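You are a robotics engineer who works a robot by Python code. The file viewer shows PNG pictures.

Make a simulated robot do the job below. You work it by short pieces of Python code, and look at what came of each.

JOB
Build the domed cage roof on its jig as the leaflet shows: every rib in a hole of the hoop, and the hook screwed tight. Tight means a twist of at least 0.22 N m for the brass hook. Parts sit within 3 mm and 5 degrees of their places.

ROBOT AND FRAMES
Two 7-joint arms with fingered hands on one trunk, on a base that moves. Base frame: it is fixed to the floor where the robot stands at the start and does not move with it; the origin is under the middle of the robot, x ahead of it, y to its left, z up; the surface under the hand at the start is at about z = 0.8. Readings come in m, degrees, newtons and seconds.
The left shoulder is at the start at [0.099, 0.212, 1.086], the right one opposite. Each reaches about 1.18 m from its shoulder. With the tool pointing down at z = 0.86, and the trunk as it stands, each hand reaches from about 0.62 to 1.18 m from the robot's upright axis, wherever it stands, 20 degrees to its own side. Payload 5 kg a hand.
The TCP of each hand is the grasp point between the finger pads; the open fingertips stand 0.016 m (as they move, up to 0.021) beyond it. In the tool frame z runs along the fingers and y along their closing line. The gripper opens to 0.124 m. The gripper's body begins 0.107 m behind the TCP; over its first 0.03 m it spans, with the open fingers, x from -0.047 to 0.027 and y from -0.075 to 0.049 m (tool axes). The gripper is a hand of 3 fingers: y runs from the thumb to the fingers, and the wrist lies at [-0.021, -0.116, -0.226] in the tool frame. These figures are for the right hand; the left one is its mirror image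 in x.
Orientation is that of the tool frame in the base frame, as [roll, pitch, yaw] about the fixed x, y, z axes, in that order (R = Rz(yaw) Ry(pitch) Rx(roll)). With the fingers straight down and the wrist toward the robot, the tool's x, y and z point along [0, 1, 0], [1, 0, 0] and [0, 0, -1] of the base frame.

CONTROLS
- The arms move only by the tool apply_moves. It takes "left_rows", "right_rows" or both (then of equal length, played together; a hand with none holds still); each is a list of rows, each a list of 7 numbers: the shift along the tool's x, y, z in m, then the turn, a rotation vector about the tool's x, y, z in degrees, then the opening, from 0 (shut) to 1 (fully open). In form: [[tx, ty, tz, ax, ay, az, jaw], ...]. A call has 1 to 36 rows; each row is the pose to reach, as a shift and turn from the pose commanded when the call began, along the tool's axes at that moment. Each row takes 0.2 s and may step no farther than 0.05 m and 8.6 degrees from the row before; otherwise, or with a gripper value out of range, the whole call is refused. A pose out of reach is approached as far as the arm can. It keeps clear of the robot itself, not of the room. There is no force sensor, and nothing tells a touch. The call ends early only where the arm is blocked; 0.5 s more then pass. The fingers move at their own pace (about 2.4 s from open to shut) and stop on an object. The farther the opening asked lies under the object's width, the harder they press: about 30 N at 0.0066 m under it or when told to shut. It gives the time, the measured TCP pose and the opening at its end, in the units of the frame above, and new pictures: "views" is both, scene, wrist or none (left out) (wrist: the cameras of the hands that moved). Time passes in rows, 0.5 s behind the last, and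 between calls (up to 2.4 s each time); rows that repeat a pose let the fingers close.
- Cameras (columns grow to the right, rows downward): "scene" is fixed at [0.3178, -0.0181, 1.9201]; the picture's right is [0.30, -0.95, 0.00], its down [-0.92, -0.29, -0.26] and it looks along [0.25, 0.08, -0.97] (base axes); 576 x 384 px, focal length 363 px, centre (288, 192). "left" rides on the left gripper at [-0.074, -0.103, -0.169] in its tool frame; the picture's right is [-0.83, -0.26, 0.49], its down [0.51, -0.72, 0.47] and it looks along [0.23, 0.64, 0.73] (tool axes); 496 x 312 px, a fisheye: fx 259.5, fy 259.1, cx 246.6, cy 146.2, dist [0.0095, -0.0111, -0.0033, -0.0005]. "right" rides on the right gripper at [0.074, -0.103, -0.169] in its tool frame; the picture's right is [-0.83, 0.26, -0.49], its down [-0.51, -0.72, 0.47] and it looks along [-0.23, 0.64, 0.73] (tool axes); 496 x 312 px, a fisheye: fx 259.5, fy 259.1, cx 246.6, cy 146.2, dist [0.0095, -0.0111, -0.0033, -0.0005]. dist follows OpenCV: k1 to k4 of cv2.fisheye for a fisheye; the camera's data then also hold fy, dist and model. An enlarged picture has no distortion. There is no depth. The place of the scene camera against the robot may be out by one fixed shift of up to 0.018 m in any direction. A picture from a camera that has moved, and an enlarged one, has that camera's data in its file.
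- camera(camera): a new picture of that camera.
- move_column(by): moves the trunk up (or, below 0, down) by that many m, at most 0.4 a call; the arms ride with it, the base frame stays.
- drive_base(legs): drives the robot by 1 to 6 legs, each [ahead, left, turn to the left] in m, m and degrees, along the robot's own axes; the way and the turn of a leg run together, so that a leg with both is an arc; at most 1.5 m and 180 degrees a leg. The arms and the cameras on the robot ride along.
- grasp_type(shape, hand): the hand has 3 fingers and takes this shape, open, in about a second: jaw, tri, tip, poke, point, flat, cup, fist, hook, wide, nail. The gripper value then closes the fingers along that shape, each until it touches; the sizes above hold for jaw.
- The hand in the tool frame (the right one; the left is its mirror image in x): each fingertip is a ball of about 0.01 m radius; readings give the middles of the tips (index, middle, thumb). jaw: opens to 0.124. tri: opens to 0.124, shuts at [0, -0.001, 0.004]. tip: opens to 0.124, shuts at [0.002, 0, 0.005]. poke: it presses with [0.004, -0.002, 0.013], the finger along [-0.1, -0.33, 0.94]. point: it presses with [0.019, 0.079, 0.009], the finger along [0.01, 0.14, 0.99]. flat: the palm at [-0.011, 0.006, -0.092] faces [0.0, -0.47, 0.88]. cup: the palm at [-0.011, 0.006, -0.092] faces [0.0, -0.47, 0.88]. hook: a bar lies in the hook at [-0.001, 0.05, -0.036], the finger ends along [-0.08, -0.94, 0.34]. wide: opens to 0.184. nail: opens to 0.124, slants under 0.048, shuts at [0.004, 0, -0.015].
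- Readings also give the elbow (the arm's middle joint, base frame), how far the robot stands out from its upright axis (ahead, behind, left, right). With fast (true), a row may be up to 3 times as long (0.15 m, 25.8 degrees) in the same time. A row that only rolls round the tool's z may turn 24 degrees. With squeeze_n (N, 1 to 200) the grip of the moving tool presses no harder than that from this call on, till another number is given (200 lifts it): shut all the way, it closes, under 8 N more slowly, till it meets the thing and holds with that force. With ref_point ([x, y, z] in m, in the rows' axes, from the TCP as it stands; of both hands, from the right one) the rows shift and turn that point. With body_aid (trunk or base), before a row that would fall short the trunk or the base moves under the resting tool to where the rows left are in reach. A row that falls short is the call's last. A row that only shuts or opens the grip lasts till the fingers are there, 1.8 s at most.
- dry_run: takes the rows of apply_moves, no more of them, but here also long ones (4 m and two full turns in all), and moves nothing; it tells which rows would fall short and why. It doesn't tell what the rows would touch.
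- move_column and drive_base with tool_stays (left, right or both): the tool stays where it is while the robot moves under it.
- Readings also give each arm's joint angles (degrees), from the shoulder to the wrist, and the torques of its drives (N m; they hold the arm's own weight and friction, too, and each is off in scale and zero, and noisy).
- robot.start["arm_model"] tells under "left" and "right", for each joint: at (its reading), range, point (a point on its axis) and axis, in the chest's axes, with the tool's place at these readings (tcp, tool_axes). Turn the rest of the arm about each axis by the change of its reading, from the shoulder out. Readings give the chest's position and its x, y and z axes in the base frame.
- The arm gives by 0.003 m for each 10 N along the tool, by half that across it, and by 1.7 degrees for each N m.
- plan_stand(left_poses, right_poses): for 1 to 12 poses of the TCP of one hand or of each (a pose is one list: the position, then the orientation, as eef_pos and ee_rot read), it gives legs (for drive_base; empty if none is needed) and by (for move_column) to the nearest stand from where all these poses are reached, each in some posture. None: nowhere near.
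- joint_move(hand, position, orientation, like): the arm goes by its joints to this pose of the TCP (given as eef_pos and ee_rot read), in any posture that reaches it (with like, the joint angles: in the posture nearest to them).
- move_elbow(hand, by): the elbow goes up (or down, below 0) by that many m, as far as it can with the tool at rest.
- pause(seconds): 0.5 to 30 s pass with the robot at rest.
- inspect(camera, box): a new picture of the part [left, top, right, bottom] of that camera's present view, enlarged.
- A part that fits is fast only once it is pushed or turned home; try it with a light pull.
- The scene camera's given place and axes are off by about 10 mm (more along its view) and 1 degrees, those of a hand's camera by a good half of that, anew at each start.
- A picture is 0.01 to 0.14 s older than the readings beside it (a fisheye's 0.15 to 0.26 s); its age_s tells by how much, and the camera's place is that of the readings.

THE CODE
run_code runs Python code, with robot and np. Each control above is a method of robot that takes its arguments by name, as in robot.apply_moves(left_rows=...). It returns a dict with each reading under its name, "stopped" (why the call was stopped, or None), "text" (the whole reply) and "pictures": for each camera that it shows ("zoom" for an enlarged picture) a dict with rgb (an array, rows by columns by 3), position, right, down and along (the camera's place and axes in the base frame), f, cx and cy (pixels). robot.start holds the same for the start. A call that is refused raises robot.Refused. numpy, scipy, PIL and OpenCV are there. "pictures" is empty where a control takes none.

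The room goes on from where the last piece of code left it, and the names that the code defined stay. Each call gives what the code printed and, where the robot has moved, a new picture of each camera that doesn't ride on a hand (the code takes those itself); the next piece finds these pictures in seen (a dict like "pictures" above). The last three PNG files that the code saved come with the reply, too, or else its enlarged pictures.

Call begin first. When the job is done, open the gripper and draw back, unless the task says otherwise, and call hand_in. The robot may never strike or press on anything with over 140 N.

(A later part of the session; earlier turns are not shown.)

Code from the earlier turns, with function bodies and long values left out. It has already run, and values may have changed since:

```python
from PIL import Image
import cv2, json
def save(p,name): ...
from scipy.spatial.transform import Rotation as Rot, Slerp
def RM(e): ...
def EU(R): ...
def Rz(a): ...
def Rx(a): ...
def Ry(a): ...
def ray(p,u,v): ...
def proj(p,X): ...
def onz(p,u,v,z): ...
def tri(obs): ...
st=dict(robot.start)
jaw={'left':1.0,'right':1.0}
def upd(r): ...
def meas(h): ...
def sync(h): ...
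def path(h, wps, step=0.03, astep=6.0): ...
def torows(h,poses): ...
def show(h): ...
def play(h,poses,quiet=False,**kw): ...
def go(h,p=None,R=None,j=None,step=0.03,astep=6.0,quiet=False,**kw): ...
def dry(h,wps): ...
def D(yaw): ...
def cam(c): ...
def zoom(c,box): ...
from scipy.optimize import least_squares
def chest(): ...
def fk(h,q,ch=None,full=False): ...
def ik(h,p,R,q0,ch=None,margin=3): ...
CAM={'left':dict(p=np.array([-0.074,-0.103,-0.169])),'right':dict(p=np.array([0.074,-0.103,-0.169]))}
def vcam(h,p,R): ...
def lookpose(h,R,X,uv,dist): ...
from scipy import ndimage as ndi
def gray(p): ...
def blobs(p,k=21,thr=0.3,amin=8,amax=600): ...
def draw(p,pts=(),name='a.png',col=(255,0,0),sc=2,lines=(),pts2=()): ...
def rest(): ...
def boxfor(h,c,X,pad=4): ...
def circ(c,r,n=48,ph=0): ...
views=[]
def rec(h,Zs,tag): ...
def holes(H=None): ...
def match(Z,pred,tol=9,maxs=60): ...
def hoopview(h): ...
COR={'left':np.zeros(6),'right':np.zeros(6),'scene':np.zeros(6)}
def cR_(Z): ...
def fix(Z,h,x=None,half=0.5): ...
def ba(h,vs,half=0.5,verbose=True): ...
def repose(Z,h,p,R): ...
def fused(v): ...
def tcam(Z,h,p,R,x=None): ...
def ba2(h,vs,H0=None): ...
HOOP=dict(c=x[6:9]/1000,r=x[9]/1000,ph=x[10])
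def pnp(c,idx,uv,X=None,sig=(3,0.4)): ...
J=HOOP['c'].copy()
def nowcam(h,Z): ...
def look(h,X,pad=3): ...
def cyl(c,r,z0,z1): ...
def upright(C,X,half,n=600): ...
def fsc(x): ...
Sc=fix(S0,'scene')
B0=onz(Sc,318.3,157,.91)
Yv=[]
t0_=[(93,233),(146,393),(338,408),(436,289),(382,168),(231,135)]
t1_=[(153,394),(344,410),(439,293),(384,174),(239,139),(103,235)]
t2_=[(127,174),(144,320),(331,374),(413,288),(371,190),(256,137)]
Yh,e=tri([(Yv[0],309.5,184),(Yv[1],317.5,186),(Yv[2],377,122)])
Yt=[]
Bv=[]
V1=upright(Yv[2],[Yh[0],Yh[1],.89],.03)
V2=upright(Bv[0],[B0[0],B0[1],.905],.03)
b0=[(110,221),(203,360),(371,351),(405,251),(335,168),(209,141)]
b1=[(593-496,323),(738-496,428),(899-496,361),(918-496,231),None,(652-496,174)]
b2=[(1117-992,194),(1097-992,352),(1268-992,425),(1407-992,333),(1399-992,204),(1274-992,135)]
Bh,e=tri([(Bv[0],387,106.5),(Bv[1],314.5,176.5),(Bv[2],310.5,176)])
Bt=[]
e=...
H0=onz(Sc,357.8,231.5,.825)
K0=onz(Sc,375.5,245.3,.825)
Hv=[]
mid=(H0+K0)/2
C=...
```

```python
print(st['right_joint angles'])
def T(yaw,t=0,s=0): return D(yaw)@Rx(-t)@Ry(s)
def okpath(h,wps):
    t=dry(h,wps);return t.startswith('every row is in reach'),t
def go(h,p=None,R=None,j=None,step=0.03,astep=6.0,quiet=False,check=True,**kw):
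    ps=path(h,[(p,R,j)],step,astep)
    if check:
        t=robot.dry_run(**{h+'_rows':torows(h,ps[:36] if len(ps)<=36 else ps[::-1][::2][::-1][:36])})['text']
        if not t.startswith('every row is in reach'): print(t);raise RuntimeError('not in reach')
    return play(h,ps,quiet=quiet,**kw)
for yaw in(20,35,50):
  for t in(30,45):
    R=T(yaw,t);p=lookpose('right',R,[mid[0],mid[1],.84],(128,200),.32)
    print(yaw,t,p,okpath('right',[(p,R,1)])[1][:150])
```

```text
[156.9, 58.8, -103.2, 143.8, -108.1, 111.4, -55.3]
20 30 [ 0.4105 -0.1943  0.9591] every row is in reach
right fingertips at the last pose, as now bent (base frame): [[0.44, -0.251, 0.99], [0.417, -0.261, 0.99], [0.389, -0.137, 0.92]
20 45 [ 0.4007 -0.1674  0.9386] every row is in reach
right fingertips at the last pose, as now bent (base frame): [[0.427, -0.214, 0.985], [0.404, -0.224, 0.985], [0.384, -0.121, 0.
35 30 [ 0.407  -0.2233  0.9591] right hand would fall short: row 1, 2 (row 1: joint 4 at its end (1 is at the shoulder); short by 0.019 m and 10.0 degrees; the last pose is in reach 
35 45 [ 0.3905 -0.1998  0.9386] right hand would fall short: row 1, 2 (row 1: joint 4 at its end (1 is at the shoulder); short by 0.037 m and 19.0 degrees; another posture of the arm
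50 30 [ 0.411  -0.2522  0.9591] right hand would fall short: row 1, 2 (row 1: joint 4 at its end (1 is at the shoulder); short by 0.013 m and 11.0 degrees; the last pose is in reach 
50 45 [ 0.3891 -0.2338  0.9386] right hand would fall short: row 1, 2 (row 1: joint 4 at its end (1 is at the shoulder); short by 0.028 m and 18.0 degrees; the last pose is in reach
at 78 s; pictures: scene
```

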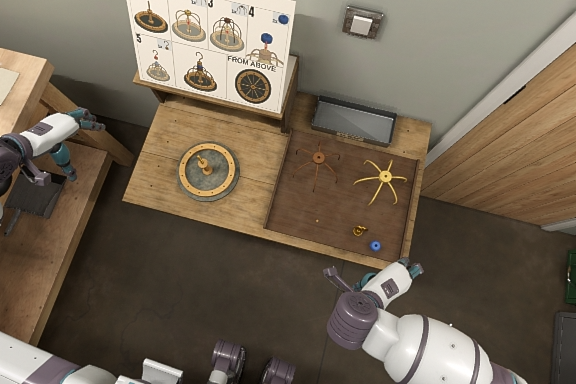

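```python
R=T(20,45);p=lookpose('right',R,[mid[0],mid[1],.84],(128,200),.32)
go('right',p,R);rest();C=look('right',np.vstack([cyl(H0,.025,.81,.90),cyl(K0,.018,.81,.84)]));Hv.append(C)
V=upright(C,[mid[0],mid[1],.85],.06,900);save(V,'a.png');save(C,'b.png')
Kh,e=tri([(Hv[0],351.5,395.5),(Hv[1],424.5,274.5)]);print(Kh,e)
Hh,e=tri([(Hv[0],211,219),(Hv[1],162,284.5)]);print(Hh,e)
```

```text
right t 81.1 pos [ 0.4011 -0.1667  0.9359] rot [134.8   0.   19.7] gap 0.1239 | err mm [ 0.4  0.7 -2.7] deg [-0.19 -0.07 -0.3 ]
[ 0.5048 -0.2559  0.8323] [array([-1.5,  1.5]), array([-0.4, -1.9])]
[ 0.5316 -0.1928  0.8363] [array([-1.8,  1.6]), array([-0.5, -2.4])]
at 82 s; pictures: scene, a.png, b.png
```

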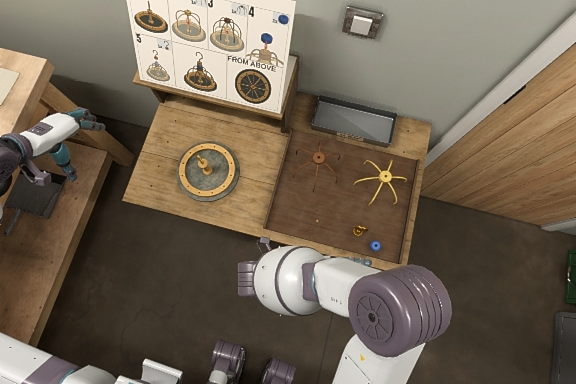

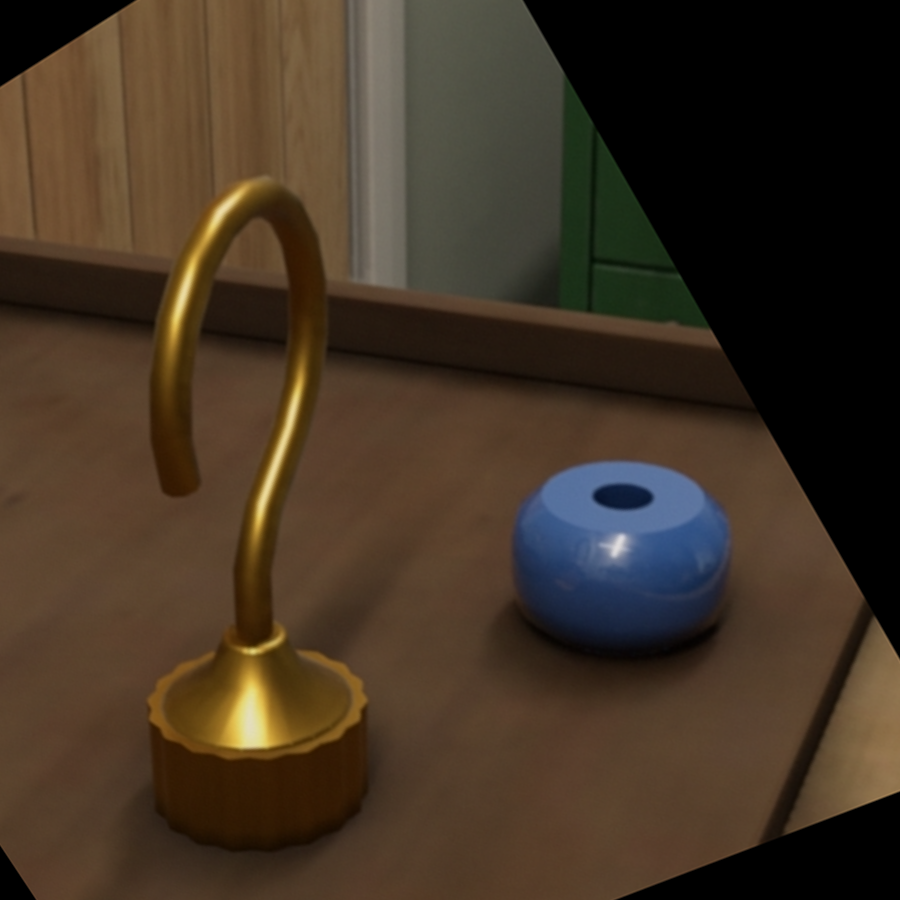

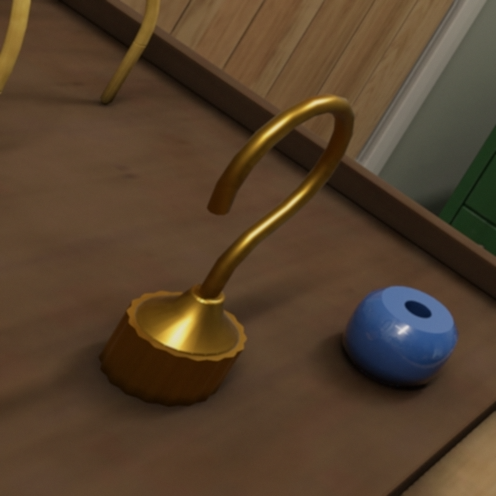

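```python
print(tri([(Hv[0],351.5,395.5),(Hv[1],424.5,274.5),(V,623,496)]))
print(tri([(Hv[0],211,219),(Hv[1],162,284.5),(V,254,635)]))
def zof(V,u,v,xy):
    o,d=ray(V,u,v);t=((np.array(xy[:2])-o[:2])@d[:2])/(d[:2]@d[:2]);return (o+t*d)[2]
print('hook top',zof(V,262,178,Hh),'nut top',zof(V,258,703,Hh))
Cs=[views[3]['C'],views[2]['C']]
ims=[]
for C in Cs:
    V=upright(C,[J[0],J[1],.91],.042,840)
    ims.append(draw(V,name=None,sc=1,lines=[proj(V,circ([J[0],J[1],z],r)) for z,r in((.886,.015),(.886,.004),(.9438,.004))]))
Image.fromarray(np.hstack(ims)).save('a.png')
go('right',[0.42,-0.22,1.02],T(20,20))
go('right',[0.52,-0.40,1.06],T(80,10))
print(st['right_joint angles'],st['right_elbow'])
```

```text
(array([ 0.5054, -0.2561,  0.8306]), [array([-0.7,  2.2]), array([-2. , -1.6]), array([ 1. , -1.2])])
(array([ 0.5327, -0.1926,  0.8341]), [array([-0.4,  1.9]), array([-3.6, -2.5]), array([ 4.1, -0.6])])
hook top 0.8952597795186947 nut top 0.8242151240400339
right hand would fall short: row 2, 3, 4, 5 (row 2: joint 1, 6 at its end (1 is at the shoulder); short by 0.011 m and 2.0 degrees; another posture of the arm reaches the last pose; with body_aid the robot looks for a place from which the rows are in reach)
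right fingertips at the last pose, as now bent (base frame): [[0.451, -0.281, 1.04], [0.428, -0.291, 1.039], [0.397, -0.157, 0.992]]
Traceback (most recent call last):
  File "code29", line 13, in <module>
    go('right',[0.42,-0.22,1.02],T(20,20))
    ~~^^^^^^^^^^^^^^^^^^^^^^^^^^^^^^^^^^^^
  File "code27", line 10, in go
    if not t.startswith('every row is in reach'): print(t);raise RuntimeError('not in reach')
                                                           ^^^^^^^^^^^^^^^^^^^^^^^^^^^^^^^^^^
RuntimeError: not in reach
at 82 s; pictures: scene, a.png
```

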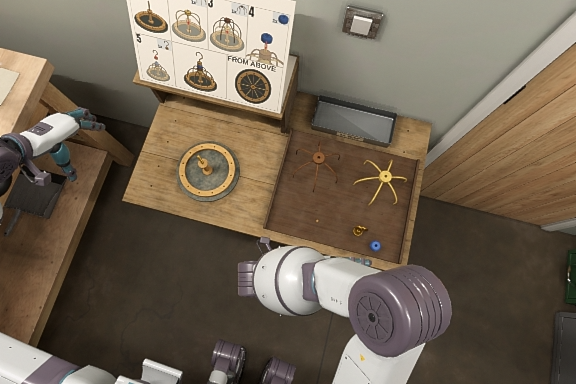

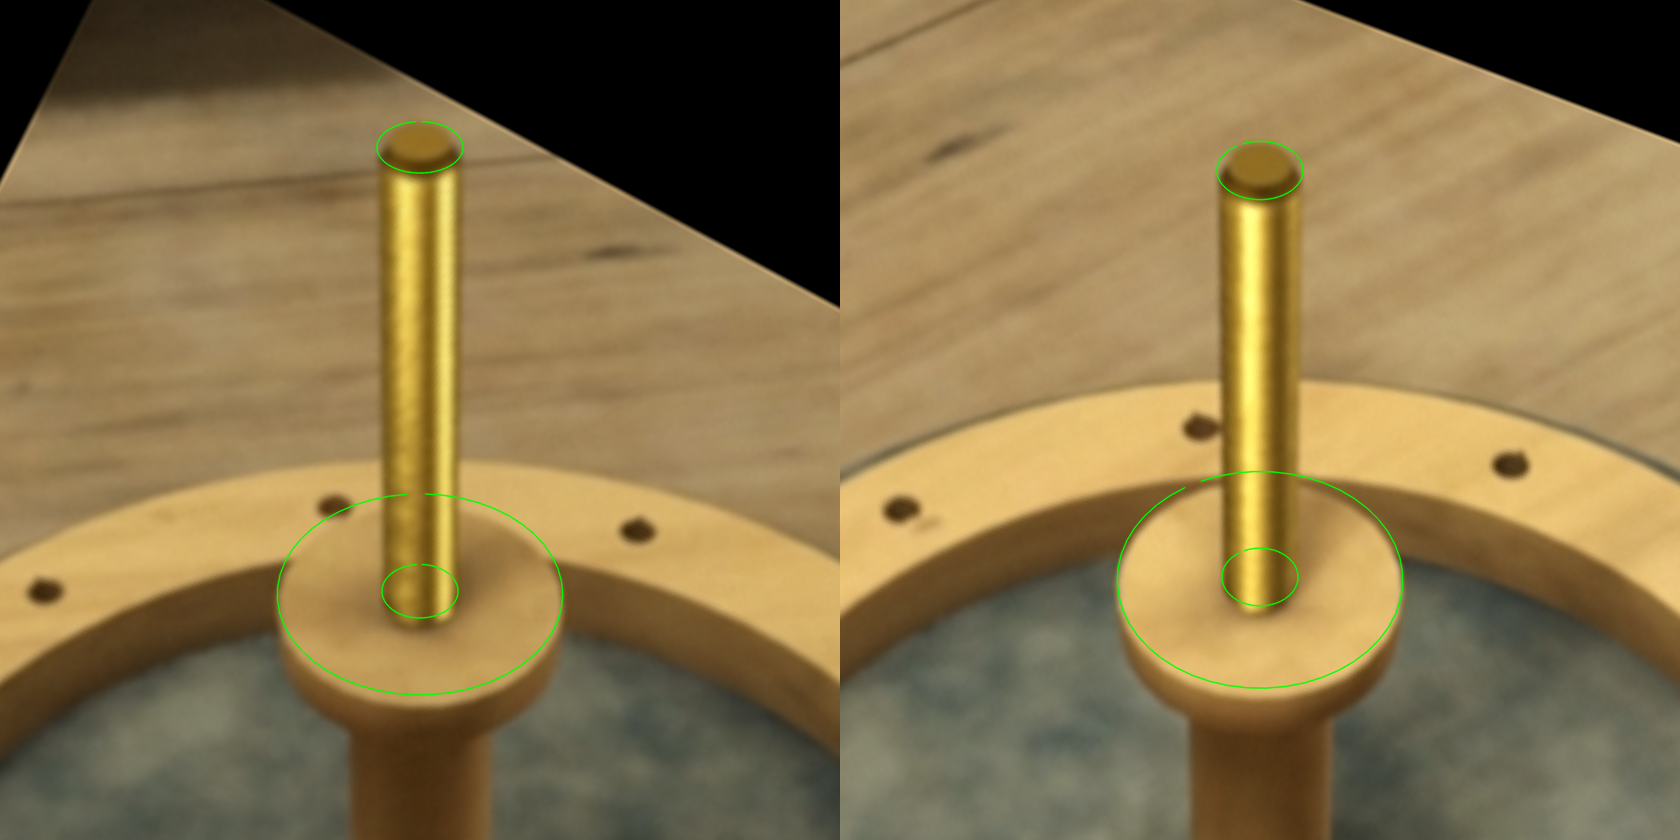

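```python
print(st['right_joint angles'],st['right_elbow'])
for w in [([0.48,-0.2,1.02],T(20,45)),([0.5,-0.2,1.03],T(30,30)),([0.408,-0.256,0.987],RM([171.9,-2.9,42.9])),([0.55,-0.25,1.05],T(50,30))]:
    print(w[0],okpath('right',[(w[0],w[1],1)])[1][:200])
print(okpath('right',[([0.5,-0.2,1.03],T(30,35),1),([0.55,-0.4,1.06],T(80,10),1)])[1][:300])
```

```text
[167.2, 1.1, -136.3, 131.4, -81.7, 115.4, -3.3] [0.3272, -0.1973, 1.3791]
[0.48, -0.2, 1.02] right hand would fall short: row 1, 2 (row 1: joint 1, 6 at its end (1 is at the shoulder); short by 0.031 m and 0.0 degrees; another posture of the arm reaches the last pose; with body_aid the robot 
[0.5, -0.2, 1.03] right hand would fall short: row 1, 2 (row 1: joint 1, 6 at its end (1 is at the shoulder); short by 0.031 m and 4.0 degrees; another posture of the arm reaches the last pose; with body_aid the robot 
[0.408, -0.256, 0.987] every row is in reach
right fingertips at the last pose, as now bent (base frame): [[0.462, -0.302, 0.993], [0.444, -0.32, 0.991], [0.36, -0.204, 0.974]]
[0.55, -0.25, 1.05] right hand would fall short: row 1, 2, 3 (row 1: joint 1, 6 at its end (1 is at the shoulder); short by 0.024 m and 4.0 degrees; another posture of the arm reaches the last pose; with body_aid the rob
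right hand would fall short: row 1, 2, 3, 4 (row 1: joint 1, 6 at its end (1 is at the shoulder); short by 0.036 m and 4.0 degrees; another posture of the arm reaches the last pose; with body_aid the robot looks for a place from which the rows are in reach)
right fingertips at the last pose, as now
at 82 s; pictures: scene
```

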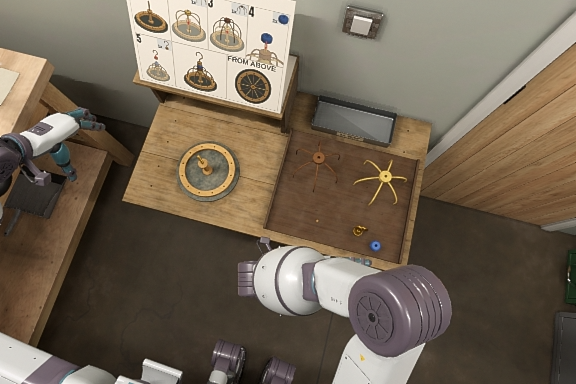

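```python
go('right',[0.408,-0.256,0.987],RM([171.9,-2.9,42.9]));print(st['right_joint angles'],st['right_elbow'])
go('right',[0.474,-0.34,1.0],D(80));print(st['right_joint angles'],st['right_elbow'])
go('right',[0.54,-0.45,1.05],T(85,10));print(st['right_joint angles'],st['right_elbow'])
```

```text
right t 83.7 pos [ 0.4077 -0.258   0.9851] rot [171.5  -2.8  42.9] gap 0.1239 | err mm [-0.3 -2.  -1.9] deg [-0.36 -0.2  -0.02]
[168.2, 56.3, -116.1, 143.8, -106.2, 104.8, -53.0] [0.179, -0.5907, 1.2657]
right t 86.2 pos [ 0.4718 -0.3419  0.9983] rot [179.9   0.2  79.8] gap 0.1239 | err mm [-2.2 -1.9 -1.7] deg [-0.21 -0.06 -0.2 ]
[150.1, 77.7, -95.6, 131.0, -107.7, 83.5, -116.5] [0.0735, -0.6712, 1.1368]
right t 87.8 pos [ 0.5389 -0.4518  1.0494] rot [170.1   0.2  84.9] gap 0.1239 | err mm [-1.1 -1.8 -0.6] deg [-0.19  0.12 -0.1 ]
[148.0, 83.8, -91.2, 119.0, -108.9, 71.3, -137.4] [0.0271, -0.6816, 1.1175]
at 88 s; pictures: scene
```

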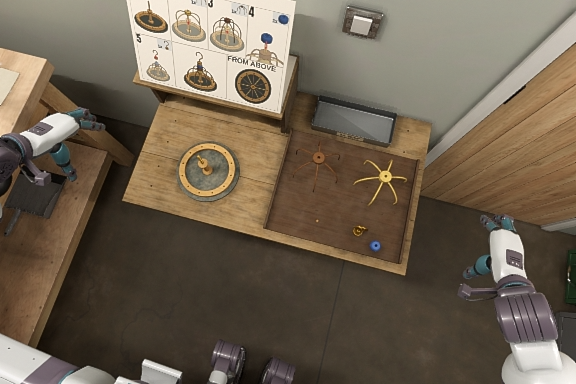

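```python
go('right',[0.60,-0.46,0.99],T(98,38))
go('left',[0.56,0.1,1.07],D(90));go('left',[0.68,-0.19,1.0],D(85));print(st['left_joint angles'],st['left_elbow'])
ims=[]
for sh in('jaw','tri','tip'):
    upd(robot.grasp_type(shape=sh,hand='left'));jaw['left']=1
    go('left',j=0.29,check=False);rest();print(sh,st['left_finger_gap'],st['left_fingertips'])
    p,R=meas('left');C=look('right',cyl(p,.06,p[2]-.02,p[2]+.11));V=upright(C,p+[0,0,.045],.075,600);ims.append(V['rgb'])
    save(cam('left'),sh+'.png')
Image.fromarray(np.hstack(ims)).save('a.png')
Image.fromarray(np.hstack([np.array(Image.open(s+'.png')) for s in('jaw','tri','tip')])).save('b.png')
```

```text
right t 89.5 pos [ 0.5979 -0.4623  0.9897] rot [141.8   0.3  97.6] gap 0.1239 | err mm [-2.1 -2.3 -0.3] deg [-0.27 -0.24 -0.4 ]
left t 93.1 pos [0.5589 0.0992 1.0715] rot [-179.9   -0.2   90. ] gap 0.1239 | err mm [-1.1 -0.8  1.5] deg [0.2 0.1 0. ]
left t 95.7 pos [ 0.6787 -0.1931  1.0016] rot [-179.8   -0.2   85.2] gap 0.1239 | err mm [-1.3 -3.1  1.6] deg [0.22 0.18 0.2 ]
[131.9, 8.8, -79.8, 83.5, 59.8, -88.3, 67.6] [0.4211, 0.2511, 1.1361]
left t 99.1 pos [ 0.6783 -0.191   1.0012] rot [180.    0.   85.1] gap 0.0337 | err mm [-1.7 -1.   1.2] deg [-0.  -0.   0.1]
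jaw 0.0335 [[-0.0083, 0.0268, 0.0056], [0.0159, 0.0277, 0.0051], [0.0003, -0.0281, 0.0037]]
left t 102.9 pos [ 0.6783 -0.191   1.0012] rot [180.    0.   85.1] gap 0.0341 | err mm [-1.7 -1.   1.2] deg [-0.  -0.   0.1]
tri 0.0348 [[-0.0121, 0.0272, 0.0051], [0.0115, 0.0282, 0.0048], [0.0003, -0.03, 0.0037]]
left t 106.7 pos [ 0.6783 -0.191   1.0011] rot [180.    0.   85.1] gap 0.0297 | err mm [-1.7 -1.   1.1] deg [-0.  -0.   0.1]
tip 0.0333 [[-0.0013, 0.028, 0.0051], [0.0135, -0.0044, -0.0578], [0.0006, -0.0279, 0.0042]]
at 107 s; pictures: scene, tip.png, a.png, b.png
```

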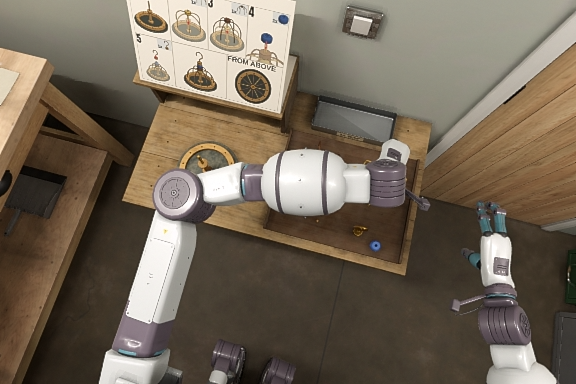

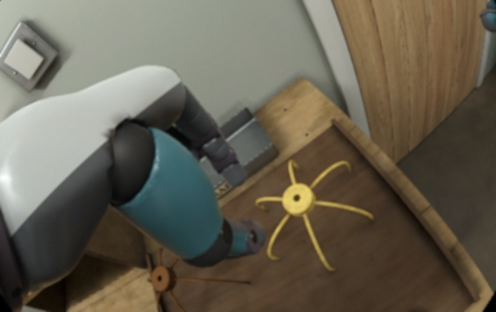

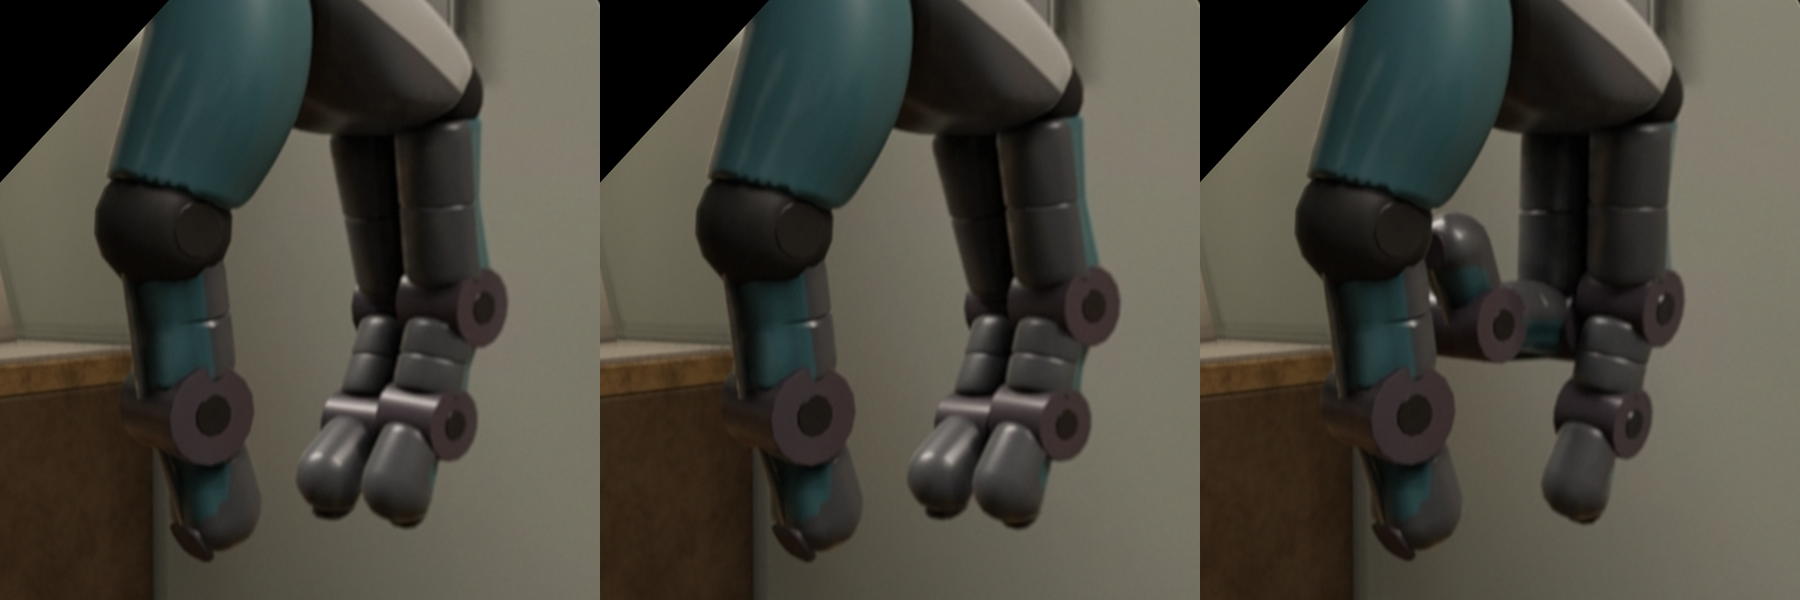

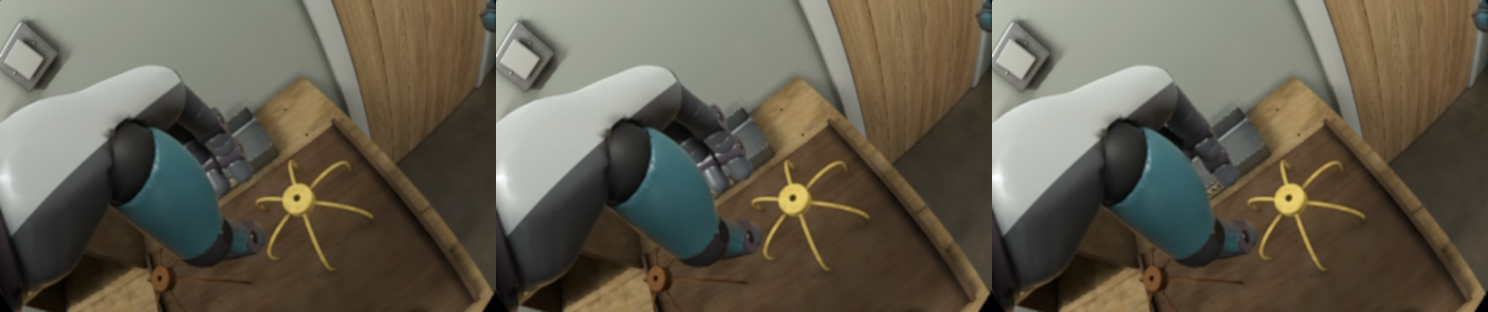

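```python
from scipy.interpolate import CubicSpline
def samp(C,uv):
    if '_f' not in C: C['_f']=cv2.GaussianBlur(np.asarray(C['rgb']).astype(np.float32),(0,0),0.6)
    sh=uv.shape[:-1];m=uv.reshape(-1,2)
    return np.stack([ndi.map_coordinates(C['_f'][...,k],[m[:,1],m[:,0]],order=1,mode='nearest') for k in range(3)],-1).reshape(*sh,3)
def inimg(C,uv,m=6): h,w=C['rgb'].shape[:2];return (uv[:,0]>m)&(uv[:,0]<w-m)&(uv[:,1]>m)&(uv[:,1]<h-m)
def barfind(C,X,Tn,rad,search):
    uv=proj(C,X);t=proj(C,X+Tn*1e-4)-uv;t/=np.linalg.norm(t,axis=1)[:,None];n=np.c_[-t[:,1],t[:,0]]
    view=X-C['position'];view/=np.linalg.norm(view,axis=1)[:,None]
    side=np.cross(view,Tn);fore=np.linalg.norm(side,axis=1);side/=fore[:,None]
    w=np.abs(((proj(C,X+side*rad)-uv)*n).sum(1))
    off=np.arange(-search,search+.01,.1)
    def G(o):
        P=uv[:,None]+n[:,None]*o[...,None];g=0
        for k in(-1.5,0,1.5):
            Q=P+t[:,None]*k;g=g+samp(C,Q+n[:,None]*.7)-samp(C,Q-n[:,None]*.7)
        return np.linalg.norm(g,axis=-1)/3
    g1=G(off[None]-w[:,None]);g2=G(off[None]+w[:,None]);sc=np.sqrt(g1*g2)
    i=sc.argmax(1);o=off[i];conf=sc.max(1)
    ok=(i>0)&(i<len(off)-1)&inimg(C,uv)&(fore>0.3)&(conf>3)
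    return uv+n*o[:,None],n,ok,conf
def edgefind(C,X,Tn,search):
    uv=proj(C,X);t=proj(C,X+Tn*1e-4)-uv;t/=np.linalg.norm(t,axis=1)[:,None];n=np.c_[-t[:,1],t[:,0]]
    off=np.arange(-search,search+.01,.1);P=uv[:,None]+n[:,None]*off[None,:,None]
    g=np.linalg.norm(samp(C,P+n[:,None]*.7)-samp(C,P-n[:,None]*.7),axis=-1)
    i=g.argmax(1);ok=(i>0)&(i<len(off)-1)&inimg(C,uv)&(g.max(1)>4)
    return uv+n*off[i][:,None],n,ok,g.max(1)
# triangulate the profile roughly: intersect rays of hand-picked centreline pixels with the rib's vertical plane
def inplane(C,px,hub,ang):
    e=np.array([np.cos(np.radians(ang)),np.sin(np.radians(ang)),0]);nn=np.array([-e[1],e[0],0]);o_=[]
    for u,v in px:
        o,d=ray(C,u,v);X=o+d*((hub-o)@nn)/(d@nn);o_.append([(X-hub)@e*1000,(X-hub)[2]*1000])
    return np.array(o_)
print(inplane(Yv[2],[(330,119),(305,109),(275,102),(240,100),(205,105),(175,116),(152,134),(138,155),(127,174)],Yh,110.3))
print(inplane(Bv[0],[(344,113),(310,110),(270,112),(230,120),(190,135),(160,155),(138,178),(122,202),(110,221)],Bh,130.3))
```

```text
[[ 19.944  -10.695 ]
 [ 32.3283 -12.1228]
 [ 45.258  -16.2177]
 [ 58.2257 -23.8187]
 [ 69.1364 -34.6217]
 [ 76.7837 -47.07  ]
 [ 80.4595 -61.4819]
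 [ 80.4296 -75.678 ]
 [ 79.8247 -88.4525]]
[[  17.6427  -11.0027]
 [  33.2187  -14.862 ]
 [  48.5836  -22.0633]
 [  61.3774  -32.0187]
 [  71.8515  -45.2672]
 [  77.4876  -59.7912]
 [  79.7332  -75.2395]
 [  79.7384  -91.0658]
 [  79.5111 -103.8714]]
at 107 s; pictures: none, as the robot has not moved
```

```python
RR=HOOP['r']*1000
def profile(m,n=26):
    r0,z0,H,L=m['r0'],m['z0'],m['H'],m['L']
    th=np.linspace(0,np.pi/2,n);r=r0+(m['R']-r0)*np.sin(th);z=z0-H*(1-np.cos(th))
    dr=(m['R']-r0)*np.cos(th);dz=-H*np.sin(th);l=np.hypot(dr,dz);dr/=l;dz/=l
    c=sum(a*np.sin(2*(k+1)*th)*np.cos(th) for k,a in enumerate(m['c']))
    r=r-dz*c;z=z+dr*c
    ns=m['ns'];zz=np.linspace(z[-1],-L+3,ns+1)[1:]
    return np.r_[r,np.full(ns,m['R'])],np.r_[z,zz],np.r_[dr,np.zeros(ns)],np.r_[dz,-np.ones(ns)]
def ribpts(m):
    r,z,dr,dz=profile(m);k=slice(2,None);r,z,dr,dz=r[k],z[k],dr[k],dz[k];X=[];Tn=[]
    for i in range(6):
        a=np.radians(60*i);X.append(np.c_[r*np.cos(a),r*np.sin(a),z]/1000);Tn.append(np.c_[dr*np.cos(a),dr*np.sin(a),dz])
    return np.vstack(X),np.vstack(Tn)
def tips(m): return circ([0,0,-m['L']/1000],m['R']/1000,6)
def borepts(n=24): a=np.arange(n)*2*np.pi/n;return circ([0,0,0],.0045,n),np.c_[-np.sin(a),np.cos(a),0*a]
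def app(P,X): return X@P[1].T+P[0]
def pert(P,e): return (P[0]+e[:3]/1000,Rot.from_rotvec(np.radians(e[3:6])).as_matrix()@P[1])
def hidden(C,P,X):
    # hidden behind the hub?
    o=P[1].T@(C['position']-P[0]);s=np.linspace(0.005,0.5,100)[None,:,None];Q=X[:,None]+(o-X[:,None])*s
    return ((np.hypot(Q[...,0],Q[...,1])<.0205)&(Q[...,2]<.002)&(Q[...,2]>-.018)).any(1)
def measure(C,P,m,search,bore=True):
    X,Tn=ribpts(m);uv,n,ok,cf=barfind(C,app(P,X),Tn@P[1].T,m['rad']/1000,search);ok&=~hidden(C,P,X)
    if 'mask' in C: ok&=~C['mask'](app(P,X))
    Xb,Tb=borepts();uvb,nb,okb,_=edgefind(C,app(P,Xb),Tb@P[1].T,min(search,4))
    return uv,n,ok,uvb,nb,okb&bore
def resid(C,P,m,M):
    uv,n,ok,uvb,nb,okb=M;X,_=ribpts(m)
    return np.r_[((proj(C,app(P,X[ok]))-uv[ok])*n[ok]).sum(1),((proj(C,app(P,borepts()[0][okb]))-uvb[okb])*nb[okb]).sum(1)]
def sp_lines(C,P,m):
    X,_=ribpts(m);X=X.reshape(6,-1,3);t=tips(m)
    return [proj(C,app(P,np.vstack([x,t[i]]))) for i,x in enumerate(X)]+[proj(C,app(P,np.vstack([c,c[:1]]))) for c in(circ([0,0,0],.0045),circ([0,0,-.0005],.018))]
def fitmodel(Cs,P,m):
    Cs=list(Cs)
    for search in(7,4,3,2):
        Ms=[measure(C,P,m,search) for C in Cs]
        def un(x): return dict(m,r0=x[0],z0=x[1],H=x[2],c=list(x[3:6])),pert(P,np.r_[x[6:9],0,0,x[9]]),[fix(C,None,x[10+6*i:16+6*i],0) for i,C in enumerate(Cs)]
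        def f(x):
            mm,PP,CC=un(x);return np.concatenate([resid(C,PP,mm,M)/.3 for C,M in zip(CC,Ms)]+[x[3:6]/2,[(x[0]-16)/2],(x[10:].reshape(-1,6)/[.7,.7,.7,.1,.1,.1]).ravel()])
        s=least_squares(f,np.r_[m['r0'],m['z0'],m['H'],m['c'],np.zeros(4+6*len(Cs))],loss='soft_l1')
        m,P,Cs=un(s.x);print(search,np.median(np.abs(s.fun))*.3,s.x[:10])
    print(P[0],EU(P[1]));return m,P,Cs
mY=dict(r0=16,z0=-11,H=55,L=89.6,R=RR,c=[0,0,0],ns=6,rad=2.0)
mB=dict(r0=16,z0=-11,H=68,L=105.6,R=RR,c=[0,0,0],ns=6,rad=2.0)
mY,PY,Yc=fitmodel(Yv,(Yh,Rz(50.2)),mY)
mB,PB,Bc=fitmodel(Bv,(Bh,Rz(9.9)),mB)
print(mY,mB)
Image.fromarray(np.vstack([np.hstack([draw(C,name=None,lines=sp_lines(C,P,m),sc=2)[40:900] for C in Cs[i:i+1]+Cs[1:2]]) for Cs,P,m,i in((Yc,PY,mY,2),(Bc,PB,mB,0))])).save('a.png')
```

```text
7 0.15950897205434175 [ 17.5066 -11.7257  52.7636   0.3196  -0.3726   0.0885   1.5136   0.1498  -1.5615  -0.2127]
4 0.14253620956759477 [ 15.7971 -11.605   52.4665   0.528   -0.2574   0.0487  -0.2011   0.0406  -0.0562  -0.0136]
3 0.12252974391008234 [ 16.1606 -11.6066  52.4359   0.4022  -0.2524   0.0499  -0.0064  -0.043   -0.0406  -0.0004]
2 0.11358448247183403 [ 16.2296 -11.5806  52.3937   0.3474  -0.2446   0.0431   0.0617  -0.0383  -0.0037   0.0031]
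[ 0.7063 -0.2181  0.8985] [ 0.      0.     49.9764]
7 0.18106474993394545 [ 16.5762 -12.1504  68.6977   0.5199  -0.1532   0.1196   2.2062   1.3289  -2.777    0.0833]
4 0.15870025099416246 [ 16.17   -12.1965  68.9778   0.7676  -0.1645   0.1277   0.0967   0.067    0.1639   0.0011]
3 0.1669366515863687 [ 16.1786 -12.0955  69.2073   0.7551  -0.2188   0.1377   0.0057  -0.0332   0.0174   0.0061]
2 0.16757106493306514 [ 16.0081 -12.2498  69.1164   0.944   -0.188    0.1702   0.0199  -0.0193   0.0302  -0.0119]
[ 0.695  -0.0078  0.9147] [0.     0.     9.9785]
{'r0': np.float64(16.22961133033873), 'z0': np.float64(-11.580563296785874), 'H': np.float64(52.393722201960195), 'L': 89.6, 'R': np.float64(80.79411245370822), 'c': [np.float64(0.3473638290921442), np.float64(-0.24458427410477485), np.float64(0.04313424000613201)], 'ns': 6, 'rad': 2.0} {'r0': np.float64(16.00811205223889), 'z0': np.float64(-12.249759610929914), 'H': np.float64(69.11644072881757), 'L': 105.6, 'R': np.float64(80.79411245370822), 'c': [np.float64(0.9440054001228307), np.float64(-0.18796861721784536), np.float64(0.17020214225844735)], 'ns': 6, 'rad': 2.0}
at 107 s; pictures: a.png
```

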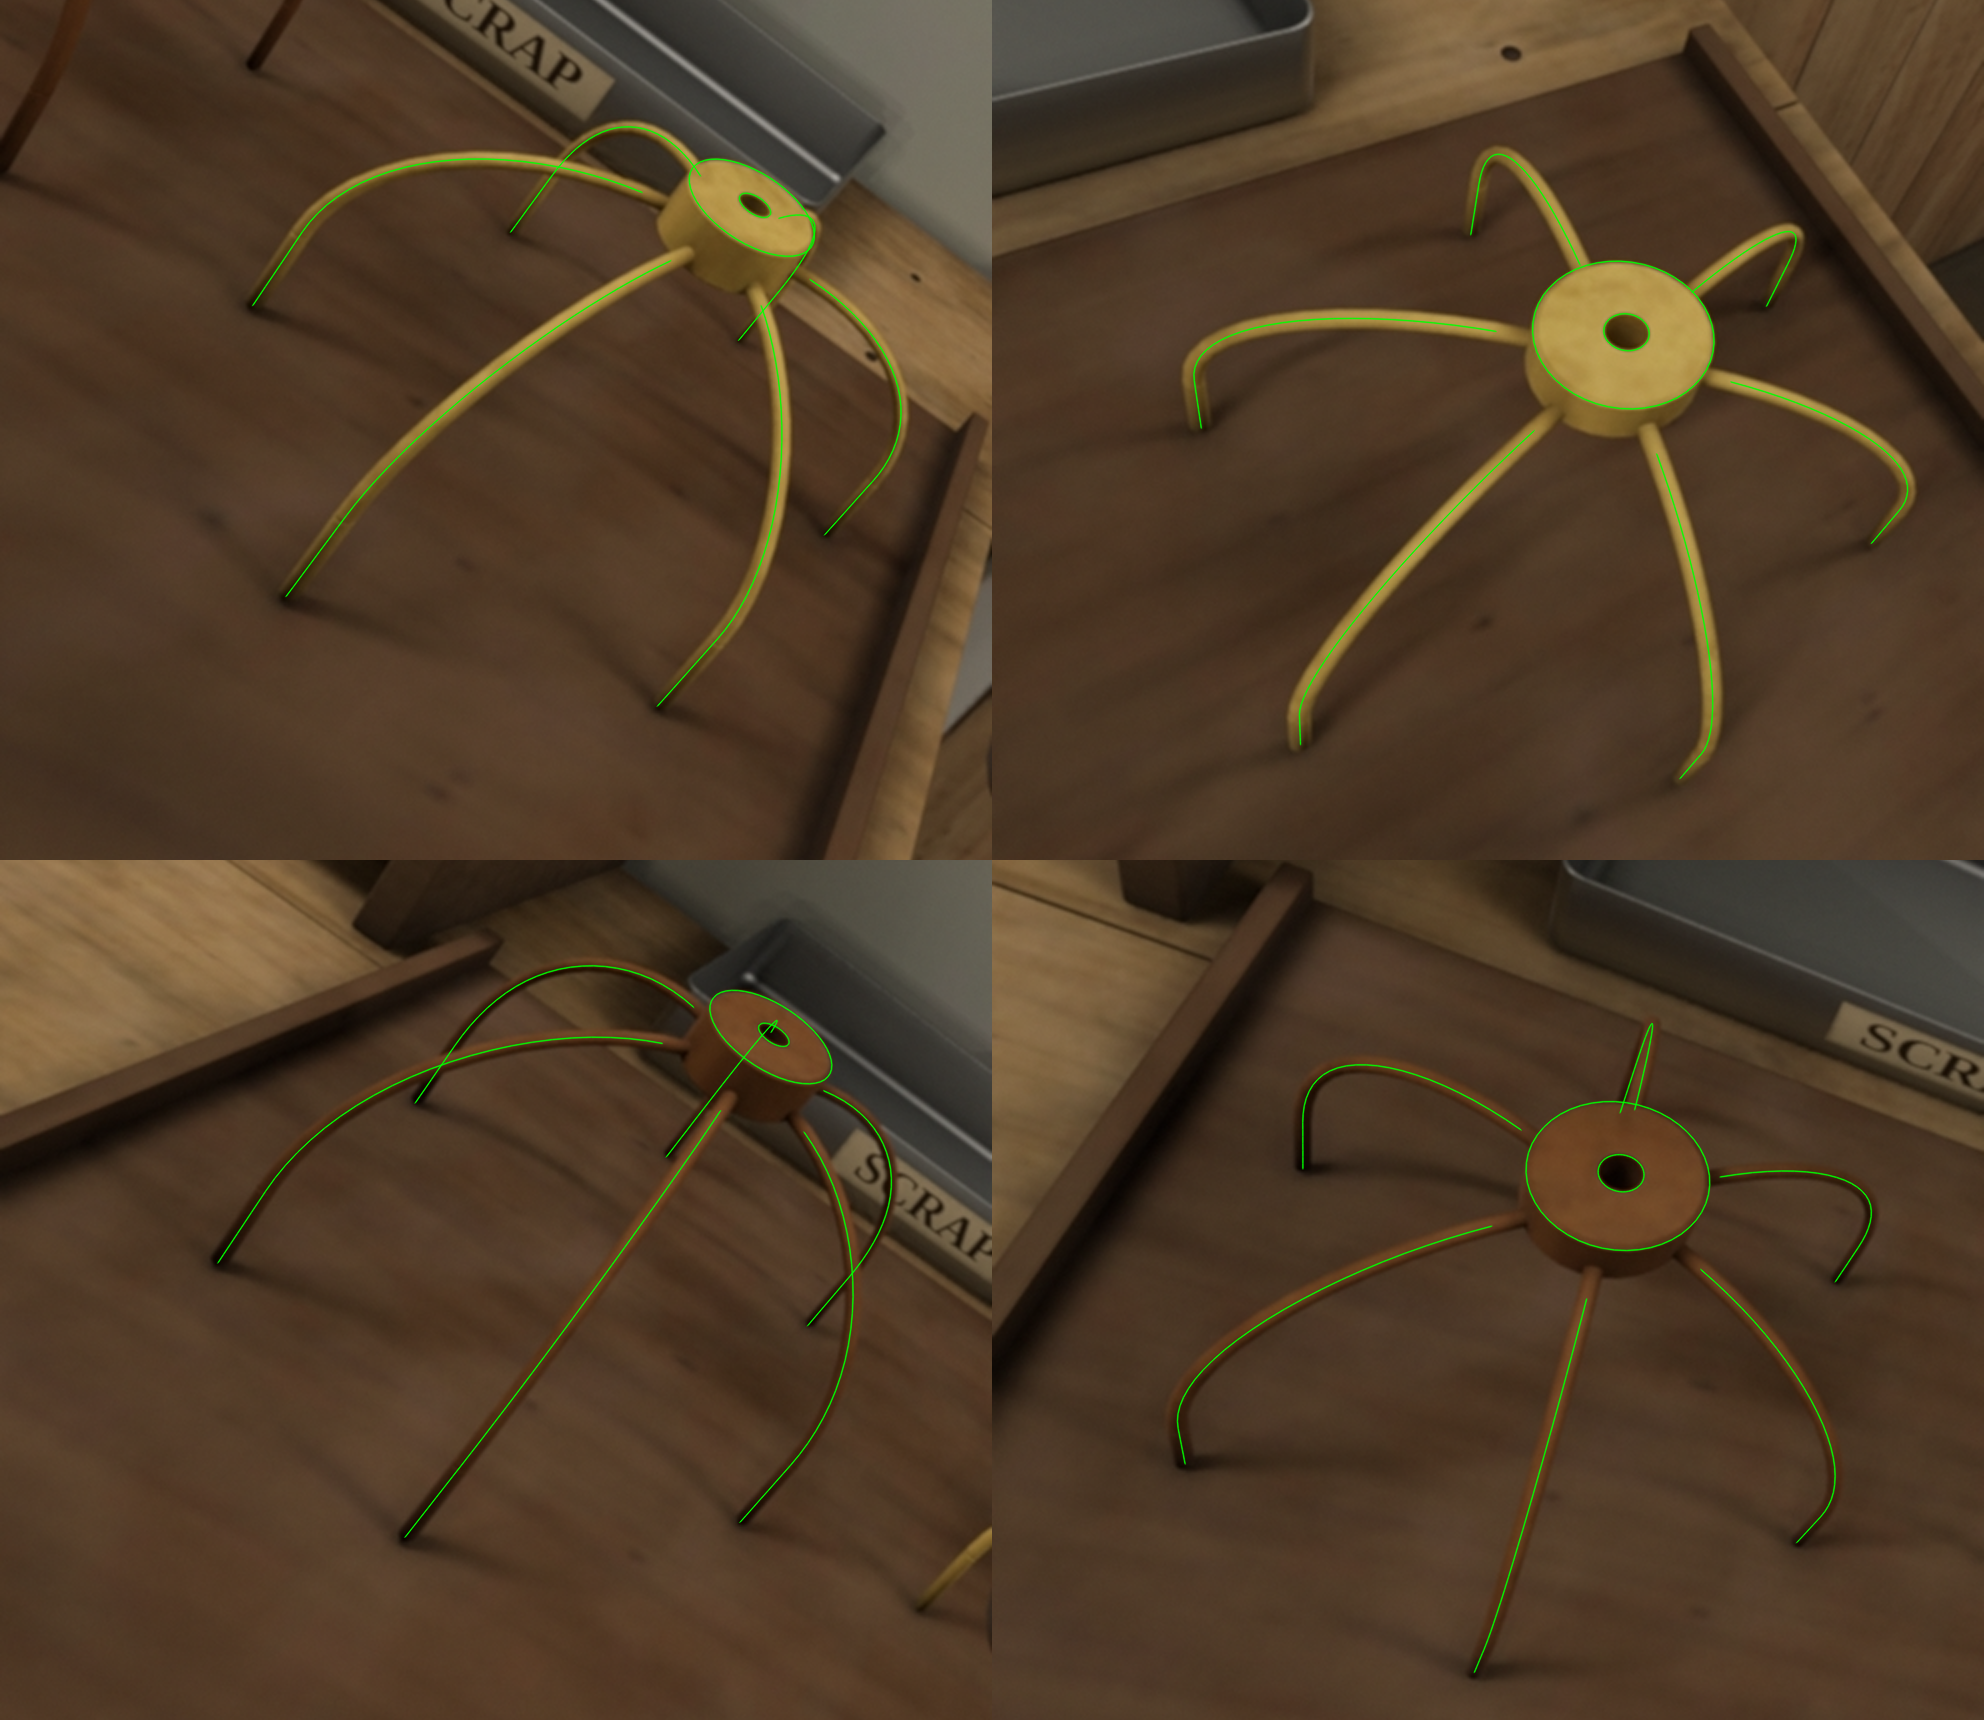

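```python
def fitpose(Cs,P,m,searches=(10,6,3,2),level=False,camsig=None,verbose=True,bore=True):
    Cs=list(Cs);nc=len(Cs)
    for search in searches:
        Ms=[measure(C,P,m,search,bore) for C in Cs]
        def un(x):
            e=x[:6].copy()
            return pert(P,e),[C if (i==0 or camsig is None) else fix(C,None,x[6*i:6*i+6],0) for i,C in enumerate(Cs)]
        def f(x):
            PP,CC=un(x);o=[resid(C,PP,m,M)/.3 for C,M in zip(CC,Ms)]+[x[:6]/[10,10,10,5,5,5]]
            if level: o.append(PP[1][:2,2]/2e-4)
            if camsig is not None: o.append((x[6:].reshape(-1,6)/camsig).ravel())
            return np.concatenate(o)
        s=least_squares(f,np.zeros(6*nc if camsig is not None else 6),loss='cauchy' if search<5 else 'soft_l1',f_scale=1.5)
        P,Cs=un(s.x)
    if verbose: print('fit',P[0],EU(P[1]),'med px',round(np.median(np.abs(s.fun))*.3,2),'n',[int(M[2].sum()) for M in Ms],'inl',int((np.abs(s.fun)<2).sum()))
    return P,Cs
def camtool(C,h):
    # tool pose implied by a corrected camera
    x=COR[h];Rc=cR_(C)@Rot.from_rotvec(np.radians(x[3:])).as_matrix().T;pc=C['position']-Rc@x[:3]/1000
    R=Rc@CAM[h]['R'].T;return pc-R@CAM[h]['p'],R
def inv(P): return (-P[1].T@P[0],P[1].T)
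def mul(A,B): return (A[1]@B[0]+A[0],A[1]@B[1])
def spbox(P,m): return app(P,np.vstack([ribpts(m)[0],tips(m)]))
upd(robot.grasp_type(shape='tri',hand='left'));jaw['left']=1
go('left',j=0.42,check=False)
go('left',PY[0]+[0.001,0.001,0.026],D(90.5),step=0.015);rest()
CL=look('left',spbox(PY,mY));CR=look('right',np.vstack([spbox(PY,mY),cyl(PY[0],.04,.9,.94)]))
P1,_=fitpose([CL],PY,mY,level=True);P2,_=fitpose([CR],PY,mY,level=True)
TL=camtool(CL,'left');print('tool',TL[0],EU(TL[1]));G=mul(inv(TL),P1);print('in tool',G[0],EU(G[1]),st['left_fingertips'])
Image.fromarray(np.hstack([draw(CL,name=None,lines=sp_lines(CL,P1,mY)),draw(CR,name=None,lines=sp_lines(CR,P2,mY))])).save('a.png')
```

```text
left t 110.3 pos [ 0.6783 -0.191   1.0012] rot [180.    0.   85.1] gap 0.0518 | err mm [-1.7 -1.   1.2] deg [-0.  -0.   0.1]
left t 111.9 pos [ 0.7052 -0.2173  0.9252] rot [-179.7   -0.2   90.3] gap 0.0517 | err mm [-2.1 -0.2  0.7] deg [ 0.2  0.3 -0.2]
fit [ 0.7054 -0.2176  0.8981] [ 0.0791  0.0735 50.0441] med px 0.15 n [142] inl 159
fit [ 0.705  -0.2183  0.8998] [ 0.0012  0.0061 50.0914] med px 0.3 n [151] inl 142
tool [ 0.7049 -0.2159  0.9251] [-179.7857   -0.2102   90.2243]
in tool [-0.0018  0.0006  0.027 ] [179.7797  -0.0958  40.1811] [[-0.0118, 0.0354, 0.0043], [0.0115, 0.0353, 0.0052], [0.0, -0.0375, 0.0032]]
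at 112 s; pictures: scene, a.png
```

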